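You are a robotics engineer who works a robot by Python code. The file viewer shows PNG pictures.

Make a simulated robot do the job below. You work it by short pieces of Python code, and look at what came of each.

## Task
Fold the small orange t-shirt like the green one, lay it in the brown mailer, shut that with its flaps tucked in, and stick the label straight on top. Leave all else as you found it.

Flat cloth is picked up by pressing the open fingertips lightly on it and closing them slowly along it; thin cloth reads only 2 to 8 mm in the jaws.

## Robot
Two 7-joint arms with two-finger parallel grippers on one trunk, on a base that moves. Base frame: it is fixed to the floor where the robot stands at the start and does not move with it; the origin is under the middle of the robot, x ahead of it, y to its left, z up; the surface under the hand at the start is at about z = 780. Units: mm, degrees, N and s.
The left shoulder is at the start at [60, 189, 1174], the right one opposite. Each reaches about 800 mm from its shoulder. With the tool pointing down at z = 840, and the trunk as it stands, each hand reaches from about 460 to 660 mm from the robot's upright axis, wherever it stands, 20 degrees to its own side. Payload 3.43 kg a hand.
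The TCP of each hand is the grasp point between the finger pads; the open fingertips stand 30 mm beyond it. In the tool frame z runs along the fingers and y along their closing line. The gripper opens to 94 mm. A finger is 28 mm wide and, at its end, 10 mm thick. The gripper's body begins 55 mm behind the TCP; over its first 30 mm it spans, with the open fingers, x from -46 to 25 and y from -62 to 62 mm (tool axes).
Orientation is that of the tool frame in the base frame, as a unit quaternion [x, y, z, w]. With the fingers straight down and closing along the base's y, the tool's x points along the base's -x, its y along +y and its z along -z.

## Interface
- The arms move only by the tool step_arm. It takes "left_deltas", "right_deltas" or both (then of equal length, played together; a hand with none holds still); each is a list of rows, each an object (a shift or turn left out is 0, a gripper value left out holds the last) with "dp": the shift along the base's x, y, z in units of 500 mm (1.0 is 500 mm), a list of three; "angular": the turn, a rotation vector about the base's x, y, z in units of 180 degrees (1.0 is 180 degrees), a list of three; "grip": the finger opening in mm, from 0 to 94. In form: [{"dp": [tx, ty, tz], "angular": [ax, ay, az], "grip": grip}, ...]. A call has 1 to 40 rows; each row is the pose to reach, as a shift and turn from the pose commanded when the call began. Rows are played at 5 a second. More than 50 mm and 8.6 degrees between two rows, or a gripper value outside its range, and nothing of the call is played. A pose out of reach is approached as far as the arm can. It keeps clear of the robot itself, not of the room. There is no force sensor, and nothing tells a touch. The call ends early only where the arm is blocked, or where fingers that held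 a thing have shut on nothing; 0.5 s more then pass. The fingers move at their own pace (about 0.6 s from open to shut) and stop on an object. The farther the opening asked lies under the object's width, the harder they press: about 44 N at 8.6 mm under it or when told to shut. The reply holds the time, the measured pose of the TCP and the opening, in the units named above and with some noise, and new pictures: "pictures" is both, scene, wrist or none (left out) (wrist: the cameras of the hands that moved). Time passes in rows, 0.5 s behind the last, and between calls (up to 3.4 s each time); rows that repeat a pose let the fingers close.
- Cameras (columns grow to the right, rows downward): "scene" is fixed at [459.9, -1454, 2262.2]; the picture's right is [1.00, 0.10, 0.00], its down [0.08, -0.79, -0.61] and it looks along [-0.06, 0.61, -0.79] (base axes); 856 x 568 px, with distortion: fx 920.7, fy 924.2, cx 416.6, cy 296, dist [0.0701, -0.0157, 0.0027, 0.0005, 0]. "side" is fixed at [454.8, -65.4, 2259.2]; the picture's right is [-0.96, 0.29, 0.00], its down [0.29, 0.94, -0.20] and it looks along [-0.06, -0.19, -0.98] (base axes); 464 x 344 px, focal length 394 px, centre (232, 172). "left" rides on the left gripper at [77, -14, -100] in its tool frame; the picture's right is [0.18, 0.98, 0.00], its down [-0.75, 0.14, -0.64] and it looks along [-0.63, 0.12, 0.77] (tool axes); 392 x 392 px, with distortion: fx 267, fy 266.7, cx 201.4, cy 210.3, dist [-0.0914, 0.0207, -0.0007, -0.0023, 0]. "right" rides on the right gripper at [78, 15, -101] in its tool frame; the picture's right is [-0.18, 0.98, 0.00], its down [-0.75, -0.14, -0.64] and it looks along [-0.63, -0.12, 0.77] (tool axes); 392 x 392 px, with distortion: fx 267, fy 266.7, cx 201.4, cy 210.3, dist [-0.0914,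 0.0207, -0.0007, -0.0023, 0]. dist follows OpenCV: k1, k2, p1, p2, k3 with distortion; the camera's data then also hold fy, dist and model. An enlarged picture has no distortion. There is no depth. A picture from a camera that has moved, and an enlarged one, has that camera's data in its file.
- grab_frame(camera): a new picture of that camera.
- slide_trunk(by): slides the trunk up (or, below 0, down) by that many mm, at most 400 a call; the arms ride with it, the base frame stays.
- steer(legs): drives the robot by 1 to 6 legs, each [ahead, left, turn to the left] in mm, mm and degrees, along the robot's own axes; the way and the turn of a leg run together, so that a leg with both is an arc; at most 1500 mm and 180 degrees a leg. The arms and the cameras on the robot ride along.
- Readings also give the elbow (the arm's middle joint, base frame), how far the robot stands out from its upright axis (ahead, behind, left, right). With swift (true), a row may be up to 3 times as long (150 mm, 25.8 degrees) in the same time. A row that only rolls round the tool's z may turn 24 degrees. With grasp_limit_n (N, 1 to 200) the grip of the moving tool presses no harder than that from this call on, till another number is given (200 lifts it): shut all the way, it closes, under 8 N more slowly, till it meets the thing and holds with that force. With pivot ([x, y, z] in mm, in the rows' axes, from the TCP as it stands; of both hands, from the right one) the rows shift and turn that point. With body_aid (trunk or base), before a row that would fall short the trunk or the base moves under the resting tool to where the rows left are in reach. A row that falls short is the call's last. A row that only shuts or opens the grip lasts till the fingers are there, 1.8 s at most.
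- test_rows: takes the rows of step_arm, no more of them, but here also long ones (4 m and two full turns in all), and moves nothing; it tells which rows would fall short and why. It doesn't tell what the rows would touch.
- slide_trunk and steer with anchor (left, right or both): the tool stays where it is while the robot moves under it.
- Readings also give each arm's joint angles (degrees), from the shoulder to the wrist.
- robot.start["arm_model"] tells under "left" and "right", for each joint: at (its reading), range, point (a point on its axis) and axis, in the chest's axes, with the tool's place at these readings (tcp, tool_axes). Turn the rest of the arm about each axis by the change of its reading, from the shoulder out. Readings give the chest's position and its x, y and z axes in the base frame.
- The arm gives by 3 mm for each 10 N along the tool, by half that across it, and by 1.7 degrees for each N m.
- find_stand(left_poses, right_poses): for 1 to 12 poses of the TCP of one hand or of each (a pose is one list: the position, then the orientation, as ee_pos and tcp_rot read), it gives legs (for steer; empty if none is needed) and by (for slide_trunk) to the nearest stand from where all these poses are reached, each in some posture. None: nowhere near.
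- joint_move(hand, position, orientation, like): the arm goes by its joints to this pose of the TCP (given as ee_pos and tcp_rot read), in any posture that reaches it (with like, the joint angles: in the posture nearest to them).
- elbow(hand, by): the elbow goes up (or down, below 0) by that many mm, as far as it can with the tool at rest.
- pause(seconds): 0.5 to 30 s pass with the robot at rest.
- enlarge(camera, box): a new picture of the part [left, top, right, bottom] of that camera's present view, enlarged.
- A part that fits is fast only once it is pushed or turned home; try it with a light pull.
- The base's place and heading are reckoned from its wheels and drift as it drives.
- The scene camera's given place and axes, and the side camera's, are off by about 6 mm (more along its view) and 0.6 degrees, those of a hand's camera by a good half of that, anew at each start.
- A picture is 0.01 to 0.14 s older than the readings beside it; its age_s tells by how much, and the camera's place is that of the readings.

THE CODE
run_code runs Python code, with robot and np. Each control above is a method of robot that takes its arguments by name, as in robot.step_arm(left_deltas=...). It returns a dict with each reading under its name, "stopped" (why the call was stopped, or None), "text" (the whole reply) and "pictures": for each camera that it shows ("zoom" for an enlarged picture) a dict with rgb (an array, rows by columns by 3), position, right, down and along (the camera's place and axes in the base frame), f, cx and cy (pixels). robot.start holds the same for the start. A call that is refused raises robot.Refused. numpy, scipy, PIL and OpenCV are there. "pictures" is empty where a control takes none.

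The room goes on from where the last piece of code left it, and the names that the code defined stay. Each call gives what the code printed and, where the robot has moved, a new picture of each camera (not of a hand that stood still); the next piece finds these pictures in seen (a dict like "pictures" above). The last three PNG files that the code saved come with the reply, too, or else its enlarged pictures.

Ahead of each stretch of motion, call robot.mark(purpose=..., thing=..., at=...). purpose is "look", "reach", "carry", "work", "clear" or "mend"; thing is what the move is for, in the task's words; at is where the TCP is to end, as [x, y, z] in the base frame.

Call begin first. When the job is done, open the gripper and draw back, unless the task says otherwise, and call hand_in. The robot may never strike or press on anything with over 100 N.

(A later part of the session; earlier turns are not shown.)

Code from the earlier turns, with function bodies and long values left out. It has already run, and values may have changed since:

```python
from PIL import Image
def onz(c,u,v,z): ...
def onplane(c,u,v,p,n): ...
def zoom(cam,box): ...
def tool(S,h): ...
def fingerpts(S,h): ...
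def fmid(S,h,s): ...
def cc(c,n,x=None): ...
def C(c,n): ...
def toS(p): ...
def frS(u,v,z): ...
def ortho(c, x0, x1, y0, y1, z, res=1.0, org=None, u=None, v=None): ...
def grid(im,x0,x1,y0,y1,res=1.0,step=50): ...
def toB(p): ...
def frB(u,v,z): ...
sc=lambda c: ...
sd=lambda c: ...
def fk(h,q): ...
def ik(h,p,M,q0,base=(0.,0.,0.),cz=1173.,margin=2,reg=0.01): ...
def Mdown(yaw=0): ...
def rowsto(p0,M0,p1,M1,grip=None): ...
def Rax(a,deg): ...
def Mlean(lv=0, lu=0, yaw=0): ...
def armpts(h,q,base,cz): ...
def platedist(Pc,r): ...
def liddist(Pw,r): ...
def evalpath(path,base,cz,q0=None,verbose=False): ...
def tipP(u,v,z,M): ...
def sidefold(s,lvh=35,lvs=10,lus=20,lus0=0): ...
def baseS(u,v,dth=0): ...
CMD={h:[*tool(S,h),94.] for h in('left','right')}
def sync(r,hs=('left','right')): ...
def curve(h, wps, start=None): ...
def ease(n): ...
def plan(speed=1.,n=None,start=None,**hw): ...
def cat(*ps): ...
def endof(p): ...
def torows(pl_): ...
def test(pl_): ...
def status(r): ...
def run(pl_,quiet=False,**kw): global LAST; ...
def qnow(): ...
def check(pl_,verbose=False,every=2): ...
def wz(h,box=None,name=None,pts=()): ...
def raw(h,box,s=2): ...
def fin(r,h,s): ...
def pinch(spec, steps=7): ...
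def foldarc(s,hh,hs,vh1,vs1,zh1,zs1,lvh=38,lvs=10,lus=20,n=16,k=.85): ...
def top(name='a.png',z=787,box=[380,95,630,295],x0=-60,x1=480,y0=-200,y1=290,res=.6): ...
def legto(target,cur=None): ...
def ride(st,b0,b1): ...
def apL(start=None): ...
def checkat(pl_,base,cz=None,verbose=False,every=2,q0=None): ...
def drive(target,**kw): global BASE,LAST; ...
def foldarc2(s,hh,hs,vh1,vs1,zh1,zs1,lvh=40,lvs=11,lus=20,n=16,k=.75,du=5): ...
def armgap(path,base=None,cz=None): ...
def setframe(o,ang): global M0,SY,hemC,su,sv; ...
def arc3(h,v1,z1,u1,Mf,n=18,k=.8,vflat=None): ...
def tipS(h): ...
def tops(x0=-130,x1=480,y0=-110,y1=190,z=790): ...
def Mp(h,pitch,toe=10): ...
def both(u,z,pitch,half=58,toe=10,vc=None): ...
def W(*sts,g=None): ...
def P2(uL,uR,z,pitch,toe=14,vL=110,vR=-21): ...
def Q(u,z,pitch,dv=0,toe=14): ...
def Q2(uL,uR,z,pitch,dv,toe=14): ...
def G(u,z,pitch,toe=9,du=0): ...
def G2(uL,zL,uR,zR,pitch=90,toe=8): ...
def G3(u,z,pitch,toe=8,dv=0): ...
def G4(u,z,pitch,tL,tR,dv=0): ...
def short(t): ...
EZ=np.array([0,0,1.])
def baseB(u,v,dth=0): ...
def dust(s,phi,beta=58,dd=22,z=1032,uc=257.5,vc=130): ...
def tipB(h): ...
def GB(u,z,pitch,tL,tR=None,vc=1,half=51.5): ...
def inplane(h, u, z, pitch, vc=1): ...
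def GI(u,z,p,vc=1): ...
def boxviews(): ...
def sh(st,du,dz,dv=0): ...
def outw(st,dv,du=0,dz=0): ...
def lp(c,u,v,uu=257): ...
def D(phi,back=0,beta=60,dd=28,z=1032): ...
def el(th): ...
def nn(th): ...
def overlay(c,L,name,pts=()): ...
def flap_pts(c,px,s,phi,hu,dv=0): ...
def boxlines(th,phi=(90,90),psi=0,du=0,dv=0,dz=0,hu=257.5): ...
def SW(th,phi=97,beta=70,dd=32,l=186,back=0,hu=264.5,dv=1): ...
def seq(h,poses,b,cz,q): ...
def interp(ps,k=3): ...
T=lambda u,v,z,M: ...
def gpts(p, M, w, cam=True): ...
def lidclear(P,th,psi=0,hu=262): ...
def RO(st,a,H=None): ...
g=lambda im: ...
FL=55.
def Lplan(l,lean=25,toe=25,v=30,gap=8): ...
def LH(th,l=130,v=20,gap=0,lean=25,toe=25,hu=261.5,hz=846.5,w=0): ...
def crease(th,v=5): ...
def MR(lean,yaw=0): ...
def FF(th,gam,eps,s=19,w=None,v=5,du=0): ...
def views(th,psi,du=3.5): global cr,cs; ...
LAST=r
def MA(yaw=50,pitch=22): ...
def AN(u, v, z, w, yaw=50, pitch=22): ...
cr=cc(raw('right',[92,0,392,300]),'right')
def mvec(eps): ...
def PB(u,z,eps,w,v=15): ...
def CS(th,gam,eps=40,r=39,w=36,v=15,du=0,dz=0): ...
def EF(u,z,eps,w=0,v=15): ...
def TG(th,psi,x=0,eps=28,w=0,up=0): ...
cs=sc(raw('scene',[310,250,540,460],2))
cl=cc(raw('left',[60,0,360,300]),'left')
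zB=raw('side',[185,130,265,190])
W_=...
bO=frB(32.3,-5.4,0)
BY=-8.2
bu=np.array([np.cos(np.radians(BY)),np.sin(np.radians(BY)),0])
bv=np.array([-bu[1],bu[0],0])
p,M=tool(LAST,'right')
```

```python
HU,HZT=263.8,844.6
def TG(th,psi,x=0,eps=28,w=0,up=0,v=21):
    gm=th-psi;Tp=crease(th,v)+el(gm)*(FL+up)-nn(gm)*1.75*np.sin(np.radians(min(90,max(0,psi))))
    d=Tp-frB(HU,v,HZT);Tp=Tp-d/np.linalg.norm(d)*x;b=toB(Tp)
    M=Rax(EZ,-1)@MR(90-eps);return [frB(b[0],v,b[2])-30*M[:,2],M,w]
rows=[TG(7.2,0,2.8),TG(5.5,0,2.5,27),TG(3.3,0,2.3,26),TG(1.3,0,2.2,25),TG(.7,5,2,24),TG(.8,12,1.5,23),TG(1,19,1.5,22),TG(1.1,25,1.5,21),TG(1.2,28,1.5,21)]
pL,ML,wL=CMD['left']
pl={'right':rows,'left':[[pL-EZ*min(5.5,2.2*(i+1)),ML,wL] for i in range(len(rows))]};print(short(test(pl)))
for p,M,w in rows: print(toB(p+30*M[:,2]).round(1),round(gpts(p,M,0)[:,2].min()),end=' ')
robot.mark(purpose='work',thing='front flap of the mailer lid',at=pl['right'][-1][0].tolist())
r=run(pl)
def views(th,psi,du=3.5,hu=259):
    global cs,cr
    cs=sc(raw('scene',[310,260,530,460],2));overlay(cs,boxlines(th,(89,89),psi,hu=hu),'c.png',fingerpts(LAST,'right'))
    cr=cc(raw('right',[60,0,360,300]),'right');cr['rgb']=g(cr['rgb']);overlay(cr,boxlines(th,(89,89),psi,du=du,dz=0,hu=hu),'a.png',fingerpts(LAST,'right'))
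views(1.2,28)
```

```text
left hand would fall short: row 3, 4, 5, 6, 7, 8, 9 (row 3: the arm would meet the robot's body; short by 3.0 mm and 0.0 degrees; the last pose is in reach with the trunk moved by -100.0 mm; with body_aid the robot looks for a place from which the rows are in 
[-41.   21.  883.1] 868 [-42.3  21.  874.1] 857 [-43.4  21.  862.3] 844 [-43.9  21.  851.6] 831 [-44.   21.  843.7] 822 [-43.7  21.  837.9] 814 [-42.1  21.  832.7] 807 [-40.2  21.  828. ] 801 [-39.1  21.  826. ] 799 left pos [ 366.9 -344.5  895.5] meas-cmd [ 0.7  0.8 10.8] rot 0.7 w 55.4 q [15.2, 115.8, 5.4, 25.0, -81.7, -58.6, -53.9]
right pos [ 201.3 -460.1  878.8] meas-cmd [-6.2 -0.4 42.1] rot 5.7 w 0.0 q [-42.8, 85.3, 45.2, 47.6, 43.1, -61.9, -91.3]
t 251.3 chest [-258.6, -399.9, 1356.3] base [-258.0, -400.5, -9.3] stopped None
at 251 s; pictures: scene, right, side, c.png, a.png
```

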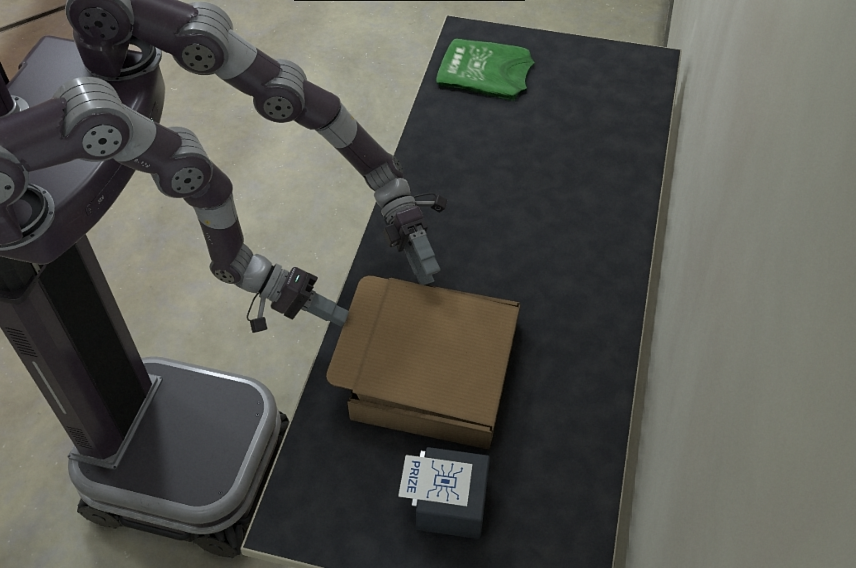

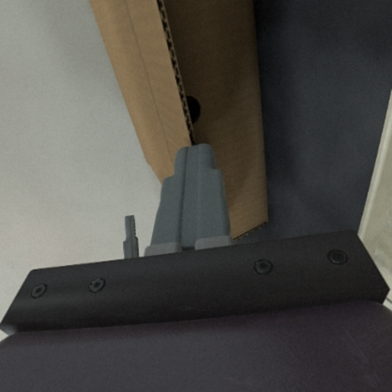

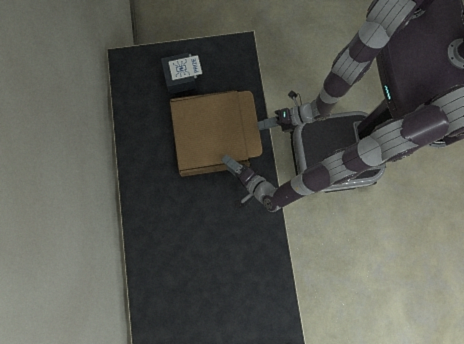

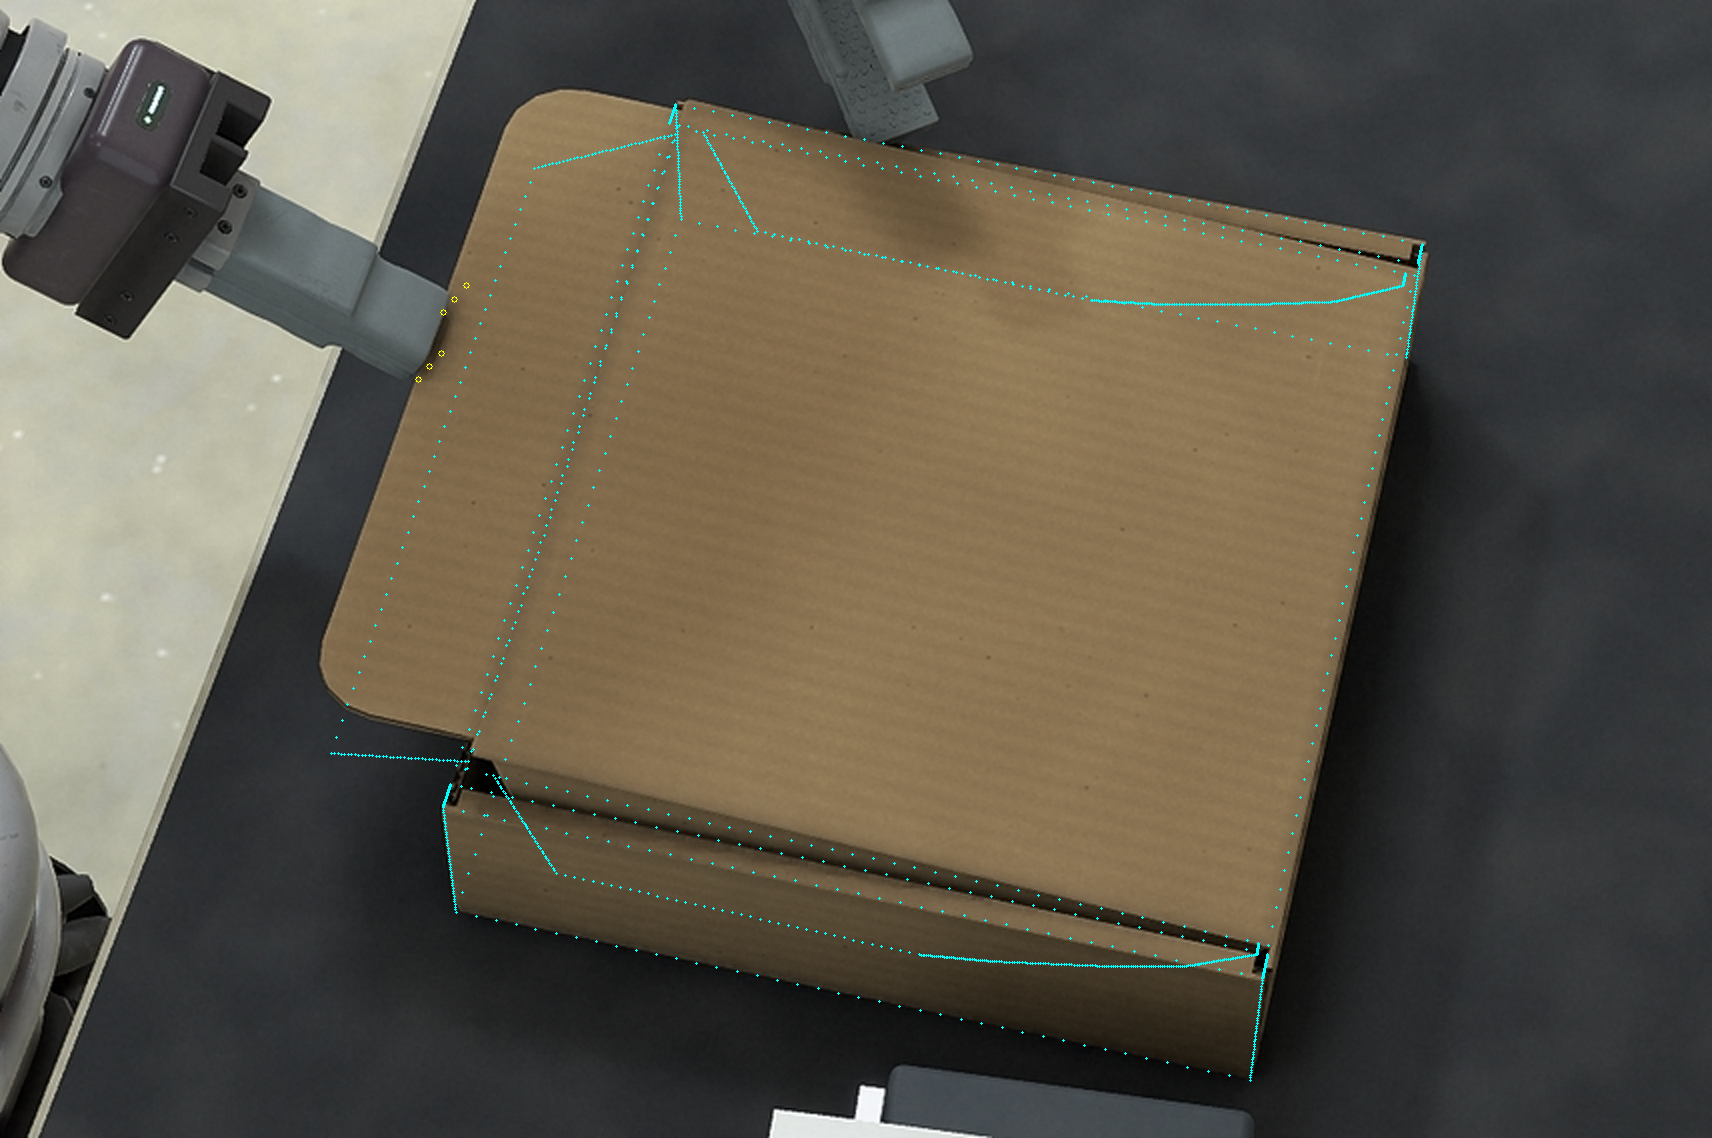

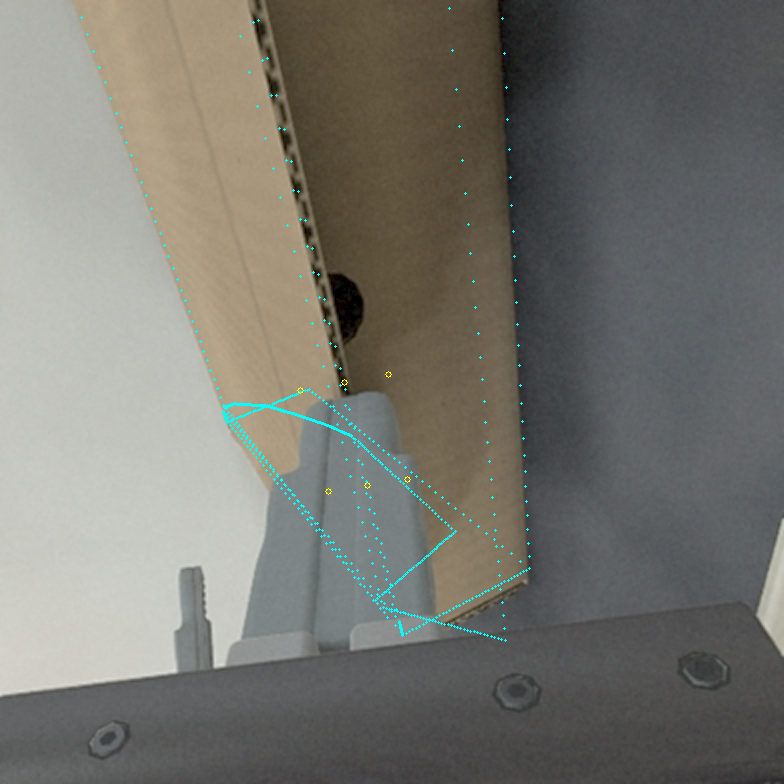

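```python
print(r['text']);print([k for k in r])
CMD['right']=[np.array(rows[2][0]),rows[2][1],0]
p,M=tool(r,'right');print(p-CMD['right'][0])
for dz in(0,-1,-2,-3,-4,-6):
    print(dz,robot.test_rows(left_deltas=[{'dp':[0,0,dz/500]}])['text'][:200])
```

```text
time: 251.3
left_ee_pos: [366.9, -344.5, 895.5]
left_tcp_rot: [0.796, 0.217, 0.149, 0.544]
left_gripper_width: 55.4
left_joint angles: [15.2, 115.8, 5.4, 25.0, -81.7, -58.6, -53.9]
left_elbow: [92.2, -198.0, 1176.2]
left hand out of reach, approached as far as the arm can: row 3 (row 3: the arm would meet the robot's body; short by 3.0 mm and 0.0 degrees)
right_ee_pos: [201.3, -460.1, 878.8]
right_tcp_rot: [-0.552, 0.648, -0.399, 0.341]
right_gripper_width: 0.0
right_joint angles: [-42.8, 85.3, 45.2, 47.6, 43.1, -61.9, -91.3]
right_elbow: [-16.2, -456.1, 1240.1]
left joints allow a turn about the tool's z of: [40.0, 0.0]
right joints allow a turn about the tool's z of: [120.0, -80.0]
trunk travel left (down, up): [-929.0, 61.0]
robot x, y, heading: [-258.0, -400.5, -9.3]
stands out: [640.0, 260.0, 360.0, 280.0]
chest position: [-258.6, -399.9, 1356.3]
chest axes: [[0.9863, -0.1648, 0.0005], [0.1648, 0.9863, -0.0005], [-0.0005, 0.0006, 1.0]]
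['stopped', 'text', 'time', 'left_ee_pos', 'left_tcp_rot', 'left_gripper_width', 'left_joint angles', 'left_elbow', 'left hand out of reach, approached as far as the arm can', 'right_ee_pos', 'right_tcp_rot', 'right_gripper_width', 'right_joint angles', 'right_elbow', "left joints allow a turn about the tool's z of", "right joints allow a turn about the tool's z of", 'trunk travel left (down, up)', 'robot x, y, heading', 'stands out', 'chest position', 'chest axes', 'pictures']
[-3.  -0.8  3.3]
0 every row is in reach
-1 every row is in reach
-2 every row is in reach
-3 left hand would fall short: row 1 (row 1: the arm would meet the robot's body; short by 3.0 mm and 0.0 degrees; the last pose is in reach with the trunk moved by -100.0 mm; with body_aid the robot loo
-4 left hand would fall short: row 1 (row 1: the arm would meet the robot's body; short by 4.0 mm and 0.0 degrees; the last pose is in reach with the trunk moved by -100.0 mm; with body_aid the robot loo
-6 left hand would fall short: row 1 (row 1: the arm would meet the robot's body; short by 6.0 mm and 0.0 degrees; the last pose is in reach with the trunk moved by -100.0 mm; with body_aid the robot loo
at 251 s; pictures: scene, side
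```

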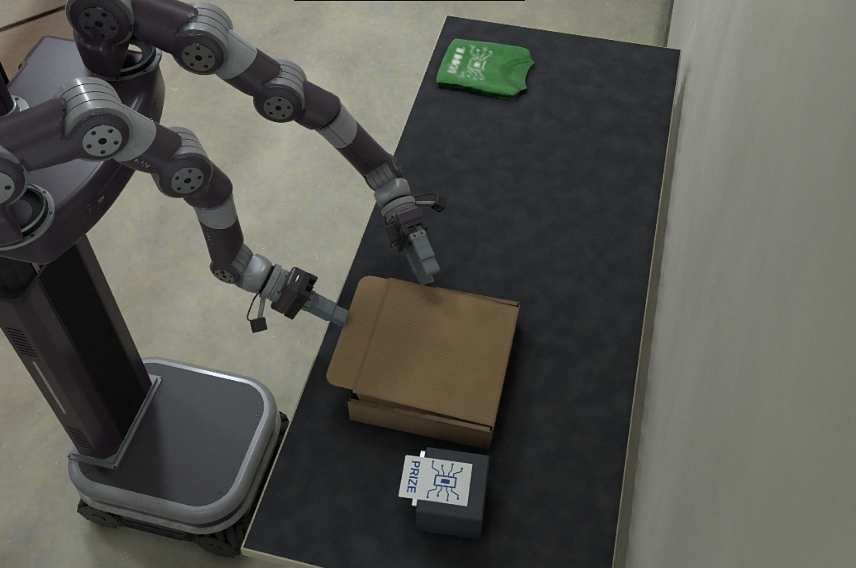

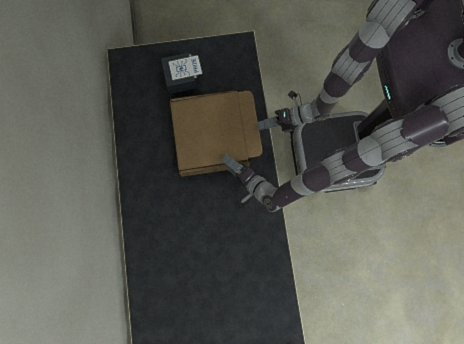

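```python
CMD['left']=[pL-EZ*2.5,ML,wL]
def ok(pl):
    t=test(pl)
    if 'every row is in reach' not in t: print('NOT OK:',t[:600]);return False
    return True
cz0=LAST['chest position'][2]
robot.mark(purpose='work',thing='front flap of the mailer lid',at=rows[-1][0].tolist())
r=robot.slide_trunk(by=-3);LAST=r
for h in CMD: CMD[h][0]=CMD[h][0]-EZ*3
status(r)
pl={'right':rows[3:]}
if ok(pl):
    r=run(pl)
views(1.2,28)
```

```text
left pos [ 367.4 -344.3  894.5] meas-cmd [1.2 1.  9.8] rot 1.0 w 54.8 q [15.2, 115.9, 4.7, 25.8, -81.4, -58.8, -54.3]
right pos [ 201.  -460.1  876.1] meas-cmd [-3.3 -0.8  3.6] rot 0.7 w 0.0 q [-42.7, 85.4, 45.2, 47.5, 42.9, -61.9, -91.3]
t 251.9 chest [-259.3, -399.4, 1353.6] base [-258.0, -400.5, -9.3] stopped None
NOT OK: right hand would fall short: row 5, 6 (row 5: the arm would meet the robot's body; short by 4.0 mm and 1.0 degrees; the last pose is in reach with the trunk moved by -50.0 mm; with body_aid the robot looks for a place from which the rows are in reach)
at 252 s; pictures: scene, side, c.png, a.png
```

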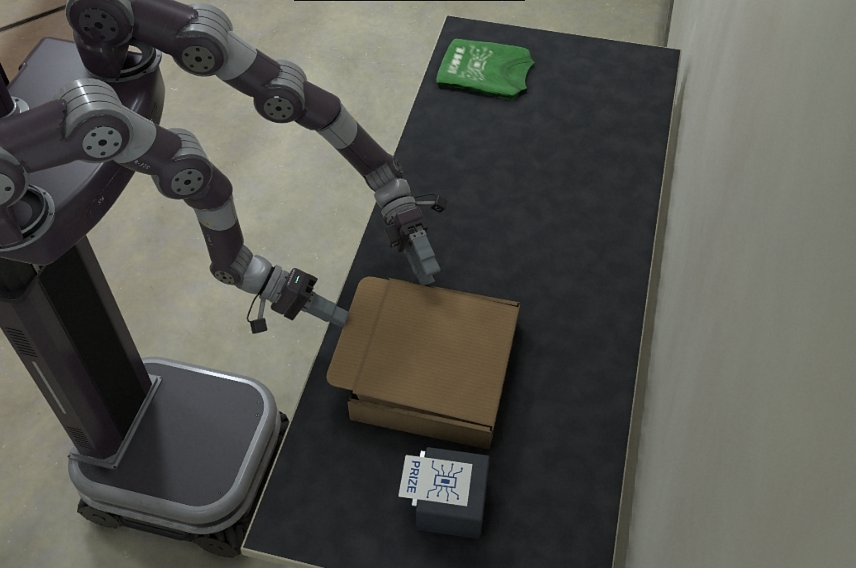

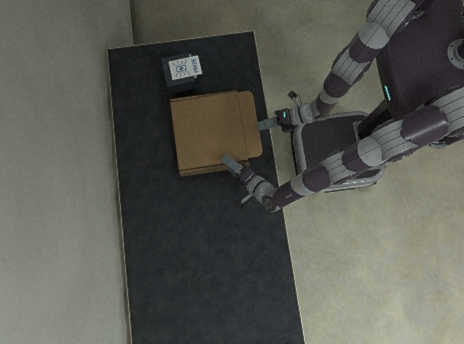

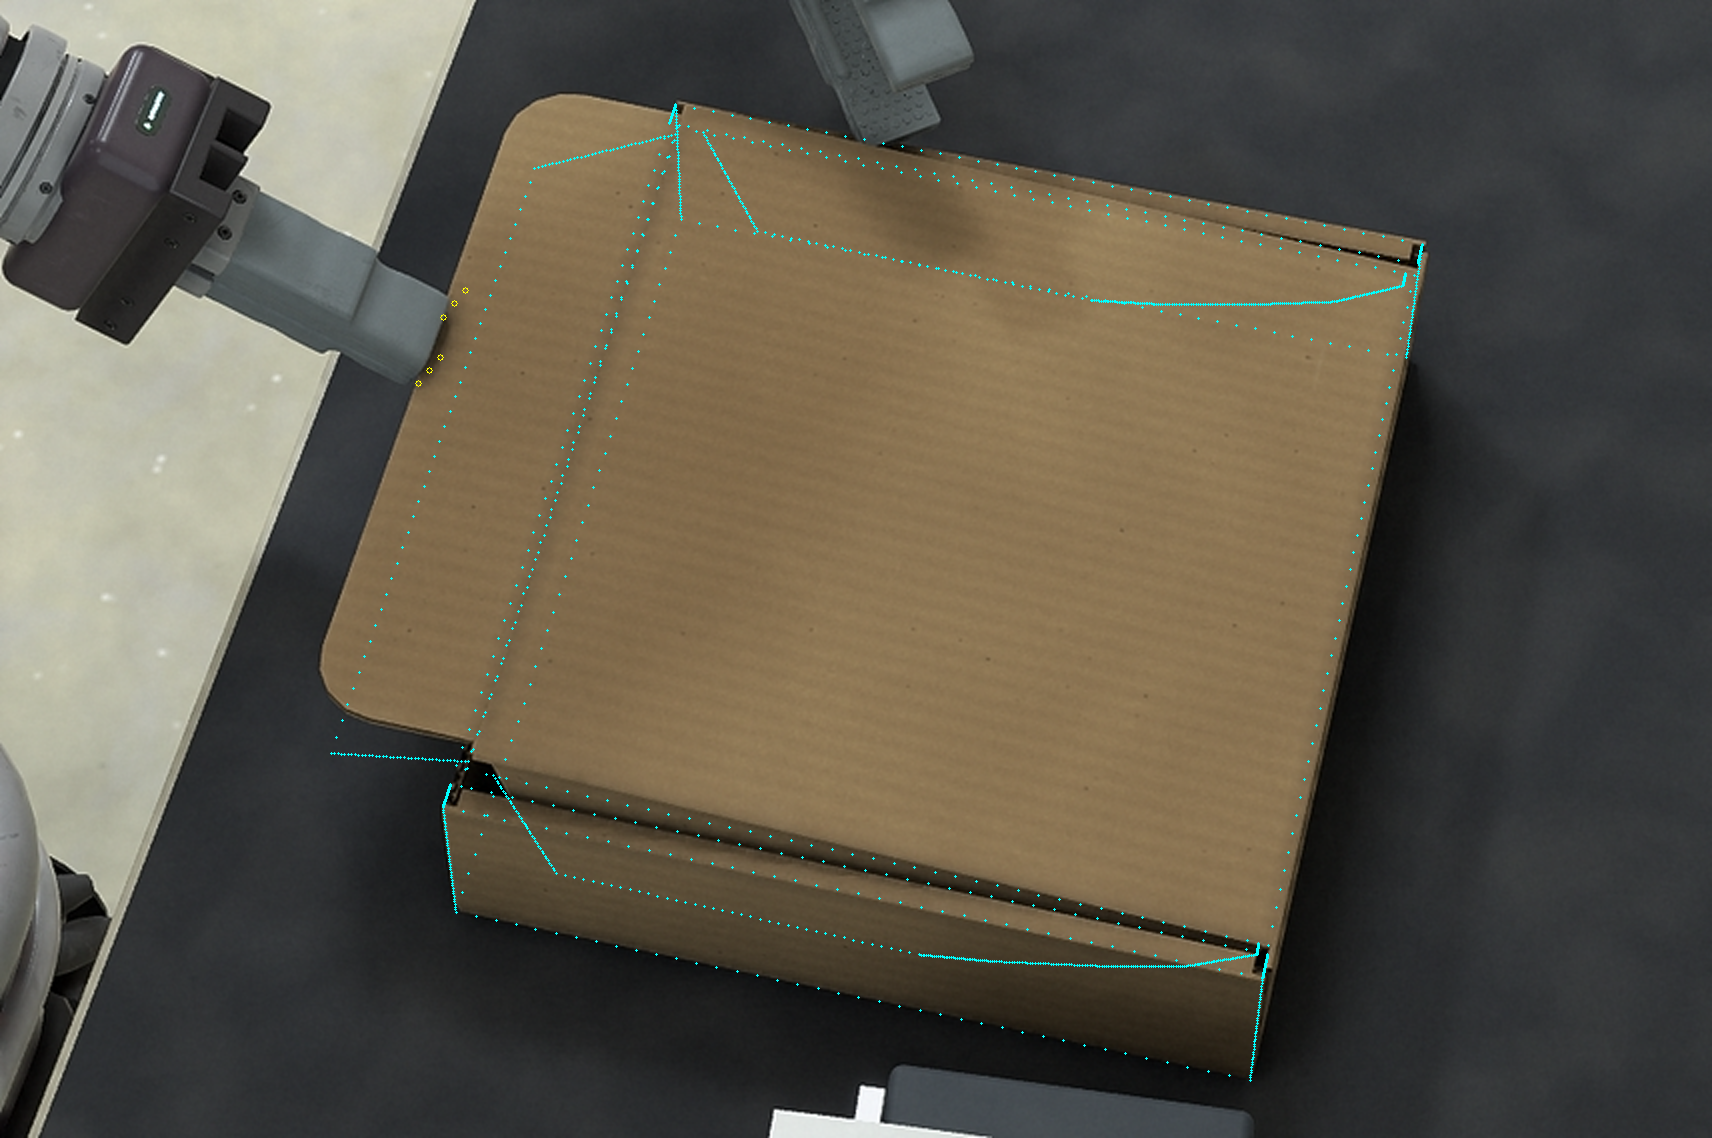

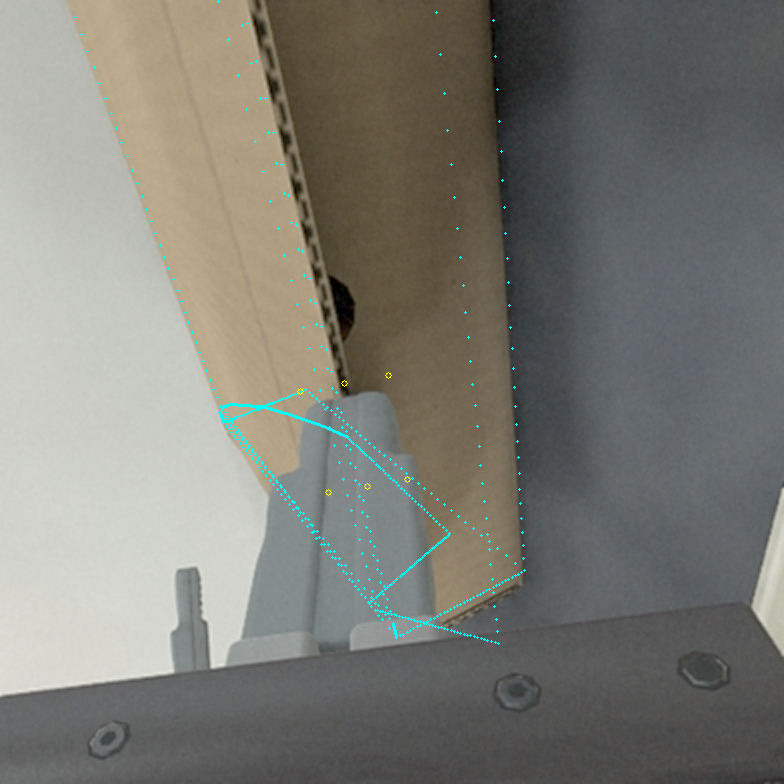

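```python
rows=[TG(1.3,0,2.2,26),TG(.7,5,2,26),TG(.8,12,1.5,26),TG(1,19,1.5,26),TG(1.1,24,1.5,26),TG(1.2,26,1.5,26)]
pl={'right':rows}
if ok(pl):
    r=run(pl)
    views(1.2,26)
```

```text
left pos [ 367.3 -344.5  894.6] meas-cmd [1.1 0.8 9.9] rot 1.1 w 55.1 q [15.2, 116.0, 4.6, 25.7, -81.4, -58.8, -54.3]
right pos [ 203.2 -460.6  845.3] meas-cmd [-4.5 -0.8  4.5] rot 0.5 w 0.0 q [-42.5, 95.1, 39.8, 40.8, 43.6, -60.2, -93.2]
t 253.4 chest [-259.7, -399.6, 1353.8] base [-258.0, -400.5, -9.3] stopped None
at 253 s; pictures: scene, right, side, c.png, a.png
```

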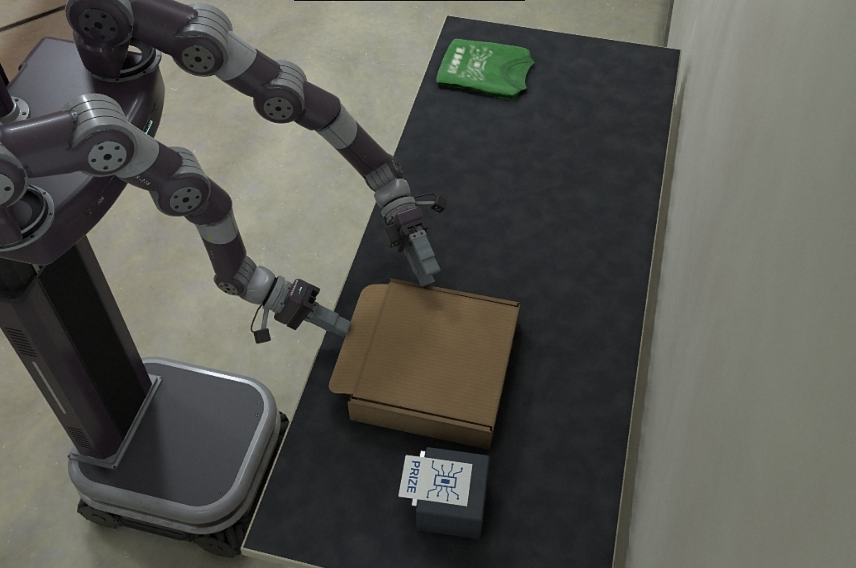

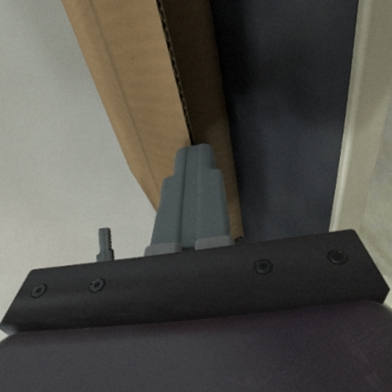

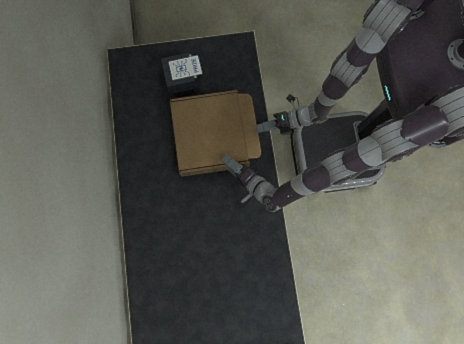

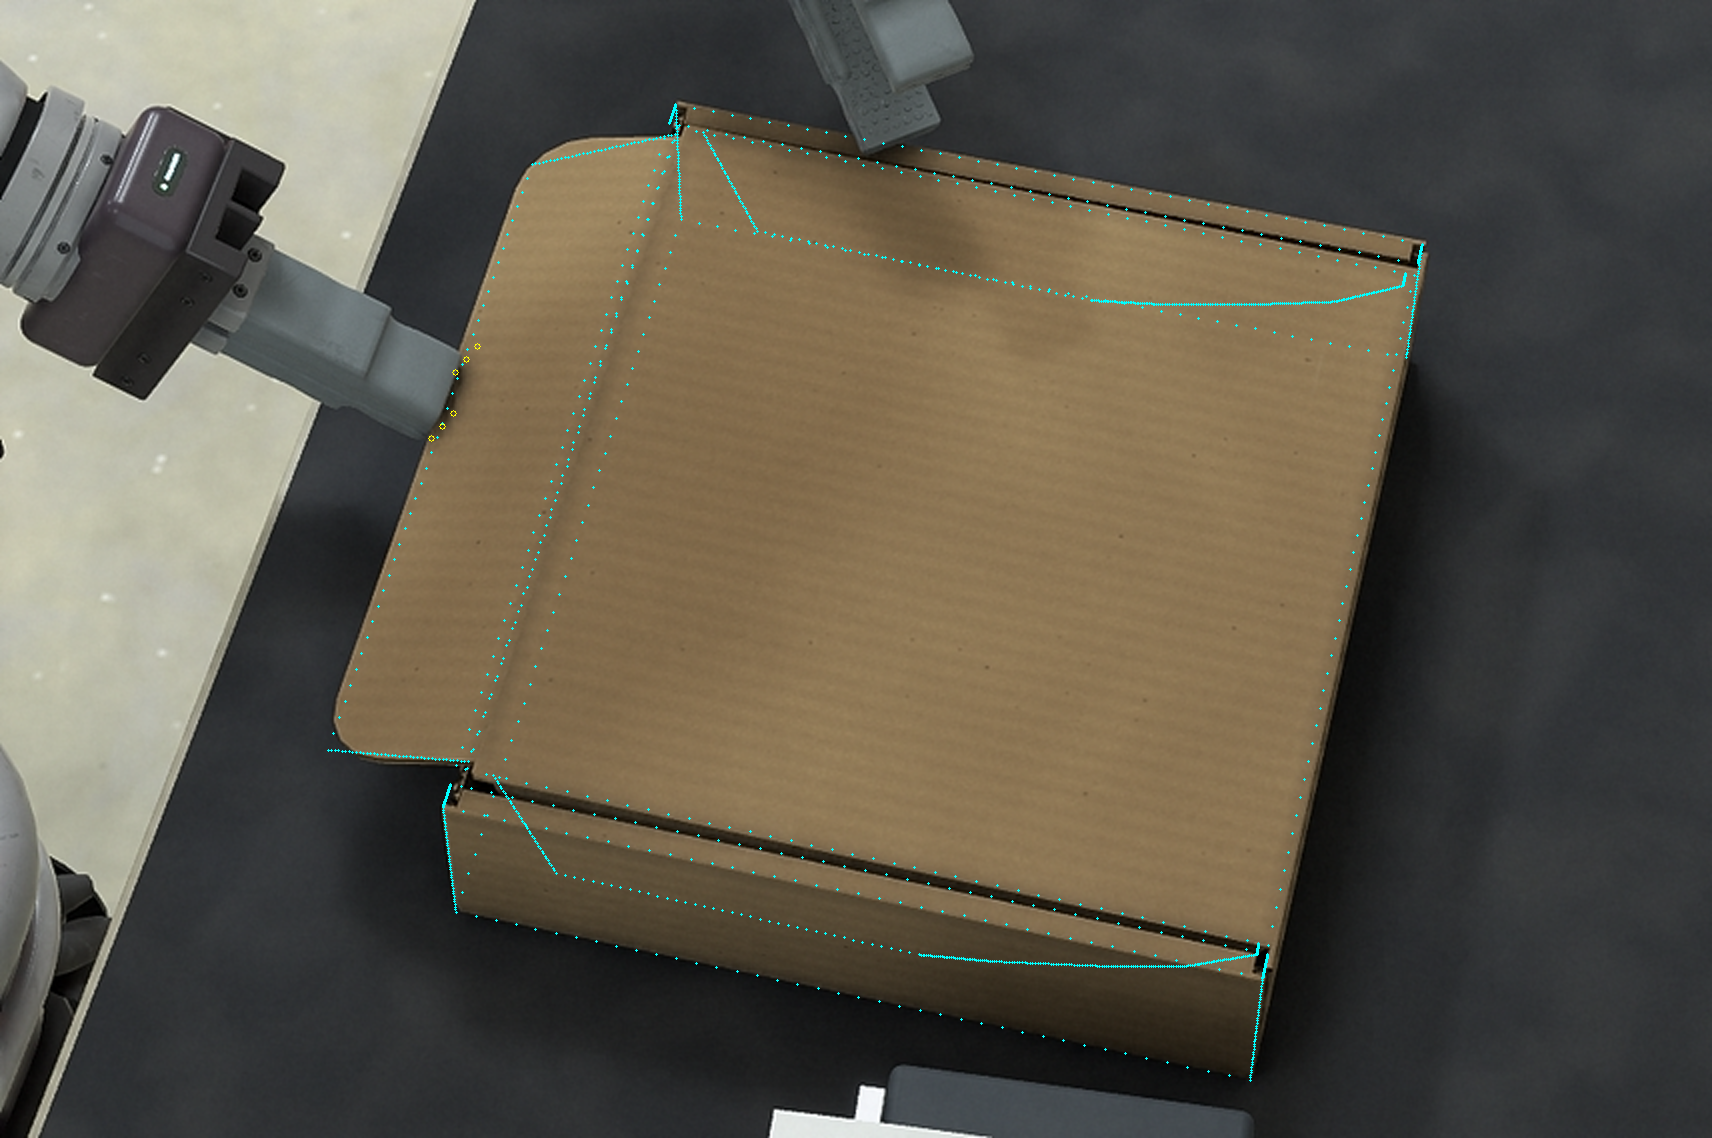

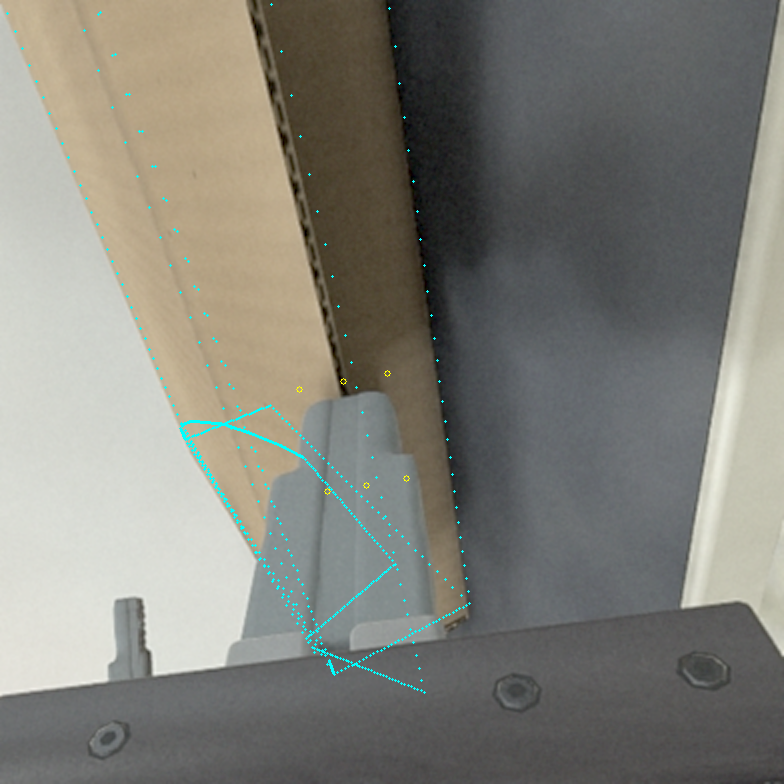

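```python
def TP(th,psi,eps,rc=49,x=1.5,v=21):
    # shut fingertips on the flap: edge on their end face, later their upper rim on its outer face
    gm=th-psi;o=-nn(gm);M=Rax(EZ,-1)@MR(90-eps);t=MR(90-eps)[:,2];m=mvec(eps);C=crease(th,v)
    if eps-gm<=90: F=C+el(gm)*FL+o*1.75*np.sin(np.radians(min(psi,90)))-m*1.5*min(1,max(0,(psi-26)/25))
    else: F=C+el(gm)*rc+o*(1.75+2.5)+t*2.5-m*7.5
    F=F+bu*x;return [F-30*M[:,2],M,0]
rows=[TP(*a) for a in[(1.4,31,27),(1.7,38,28.5),(2,46,30),(2.4,54,31.5),(2.9,61,32),(3.8,68,32),(5,73,32),(6.5,75.5,32),(8,77,32)]]
for p,M,w in rows: print(toB(p+30*M[:,2]).round(1),round(gpts(p,M,0)[:,2].min()),end=' ')
pl={'right':rows}
robot.mark(purpose='work',thing='front flap of the mailer lid',at=rows[-1][0].tolist())
if ok(pl):
    r=run(pl)
    views(8,77)
```

```text
[-38.   21.  824.2] 808 [-34.9  21.  819.8] 806 [-30.6  21.  815.2] 804 [-25.5  21.  811.8] 803 [-20.7  21.  810.5] 802 [-16.1  21.  811.5] 803 [-12.9  21.  815.3] 807 [-11.4  21.  821.6] 813 [-10.6  21.  828.2] 820 left pos [ 367.6 -343.8  894.5] meas-cmd [1.4 1.5 9.8] rot 1.1 w 55.1 q [15.2, 115.9, 4.7, 25.8, -81.4, -58.9, -54.3]
right pos [ 233.5 -465.4  846.1] meas-cmd [-4.7 -1.2  2. ] rot 0.8 w 0.0 q [-37.7, 92.5, 36.8, 42.1, 41.3, -50.5, -96.7]
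t 255.5 chest [-259.0, -399.3, 1353.7] base [-258.0, -400.5, -9.3] stopped None
at 255 s; pictures: scene, right, side, c.png, a.png
```

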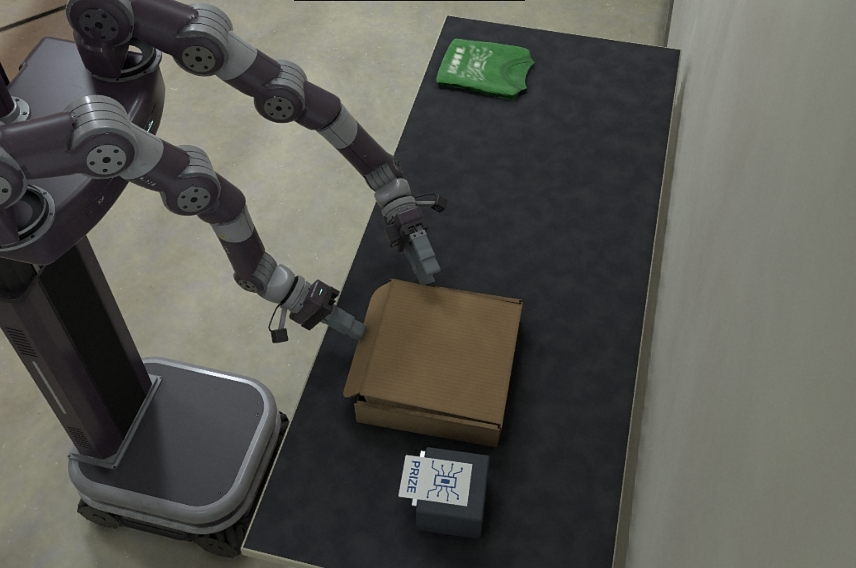

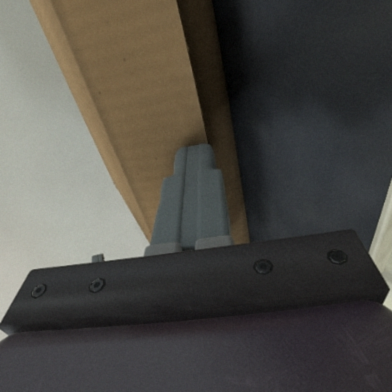

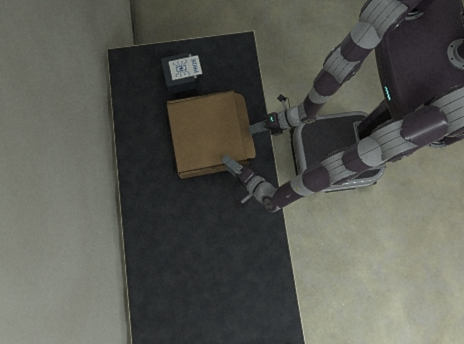

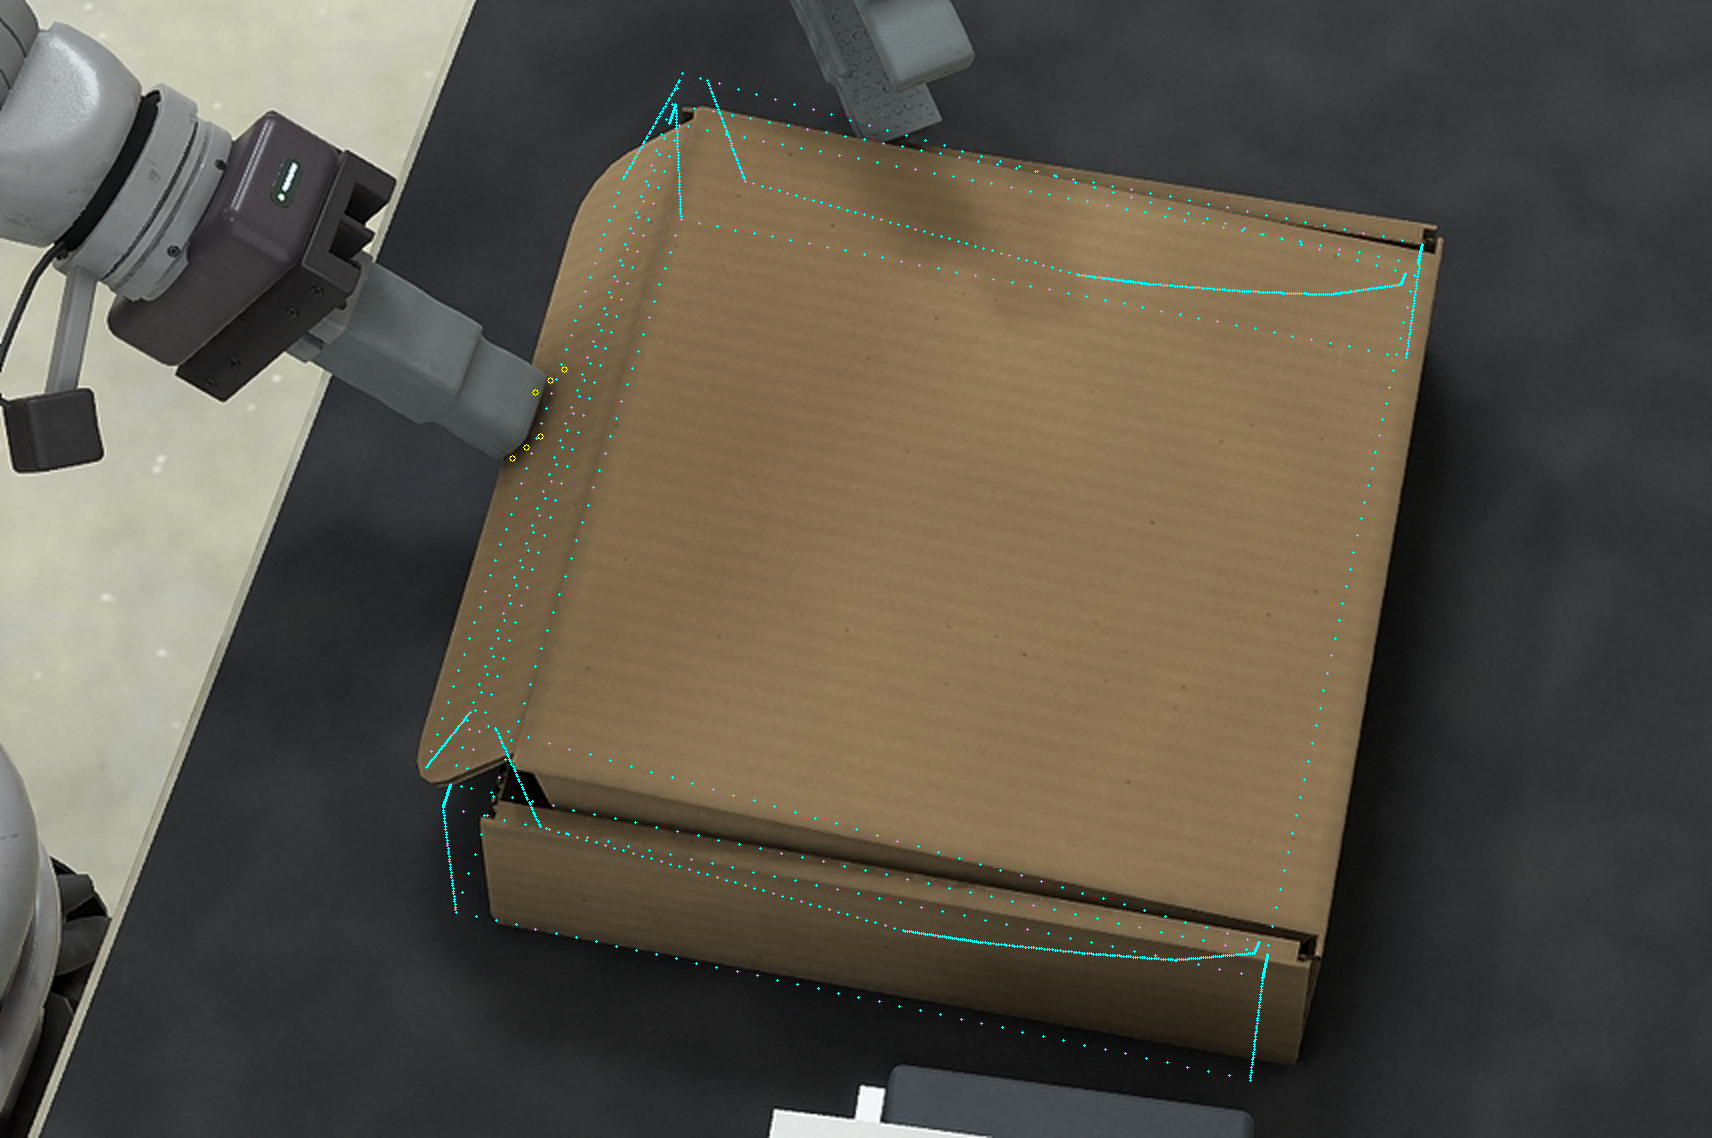

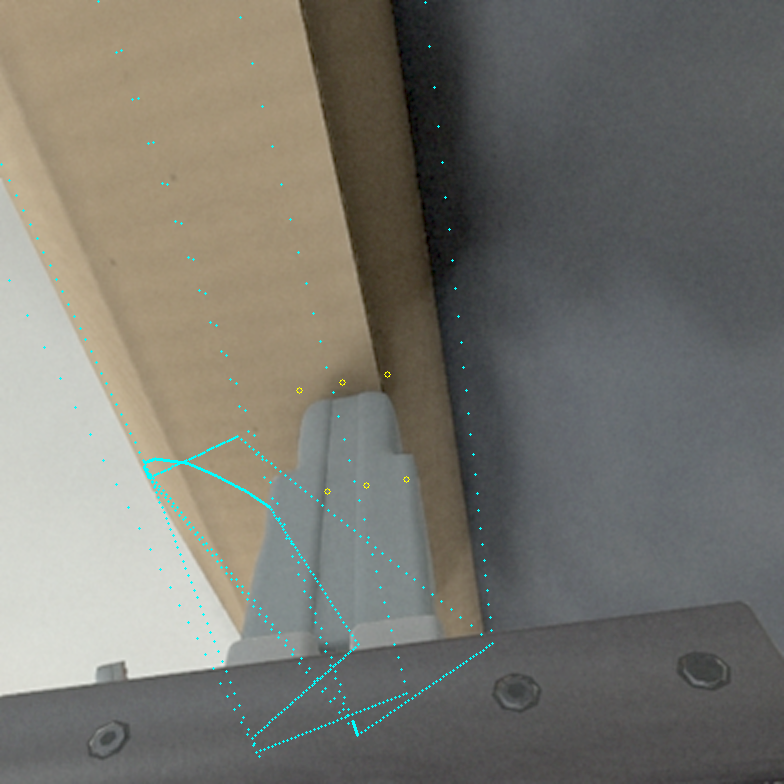

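```python
W_=[toB(onz(cs,u,v,z)).round(1) for u,v,z in[(481,820,847.5),(1309,967,847.5),(493,920,782),(1297,1062,782),(1437,225,847.5),(682,107,847.5)]];print(W_)
Image.fromarray(zoom('scene',[465,400,525,455])['rgb']).save('a.png')
Image.fromarray(zoom('scene',[330,375,390,430])['rgb']).save('b.png')
Image.fromarray(zoom('scene',[370,262,450,312])['rgb']).save('c.png')
p0_,M0_,_=CMD['right']
for dv,du,dz,de in[(50,12,-6,0),(50,12,-6,3),(65,12,-6,5),(35,12,-6,0)]:
    pl=plan(n=8,right=[(p0_+bv*dv+bu*du+EZ*dz+30*M0_[:,2]-30*(Rax(bv,de)@M0_)[:,2],Rax(bv,de)@M0_,0)]);print(dv,de,short(test(pl)))
```

```text
[array([  13. , -145.4,  847.5]), array([ 272.7, -136.6,  847.5]), array([  12.6, -143.7,  782. ]), array([ 272.8, -134. ,  782. ]), array([263.2, 152.4, 847.5]), array([  2.7, 142.6, 847.5])]
50 0 every row is in reach
50 3 every row is in reach
65 5 every row is in reach
35 0 every row is in reach
at 255 s; pictures: scene, side, a.png, b.png, c.png
```

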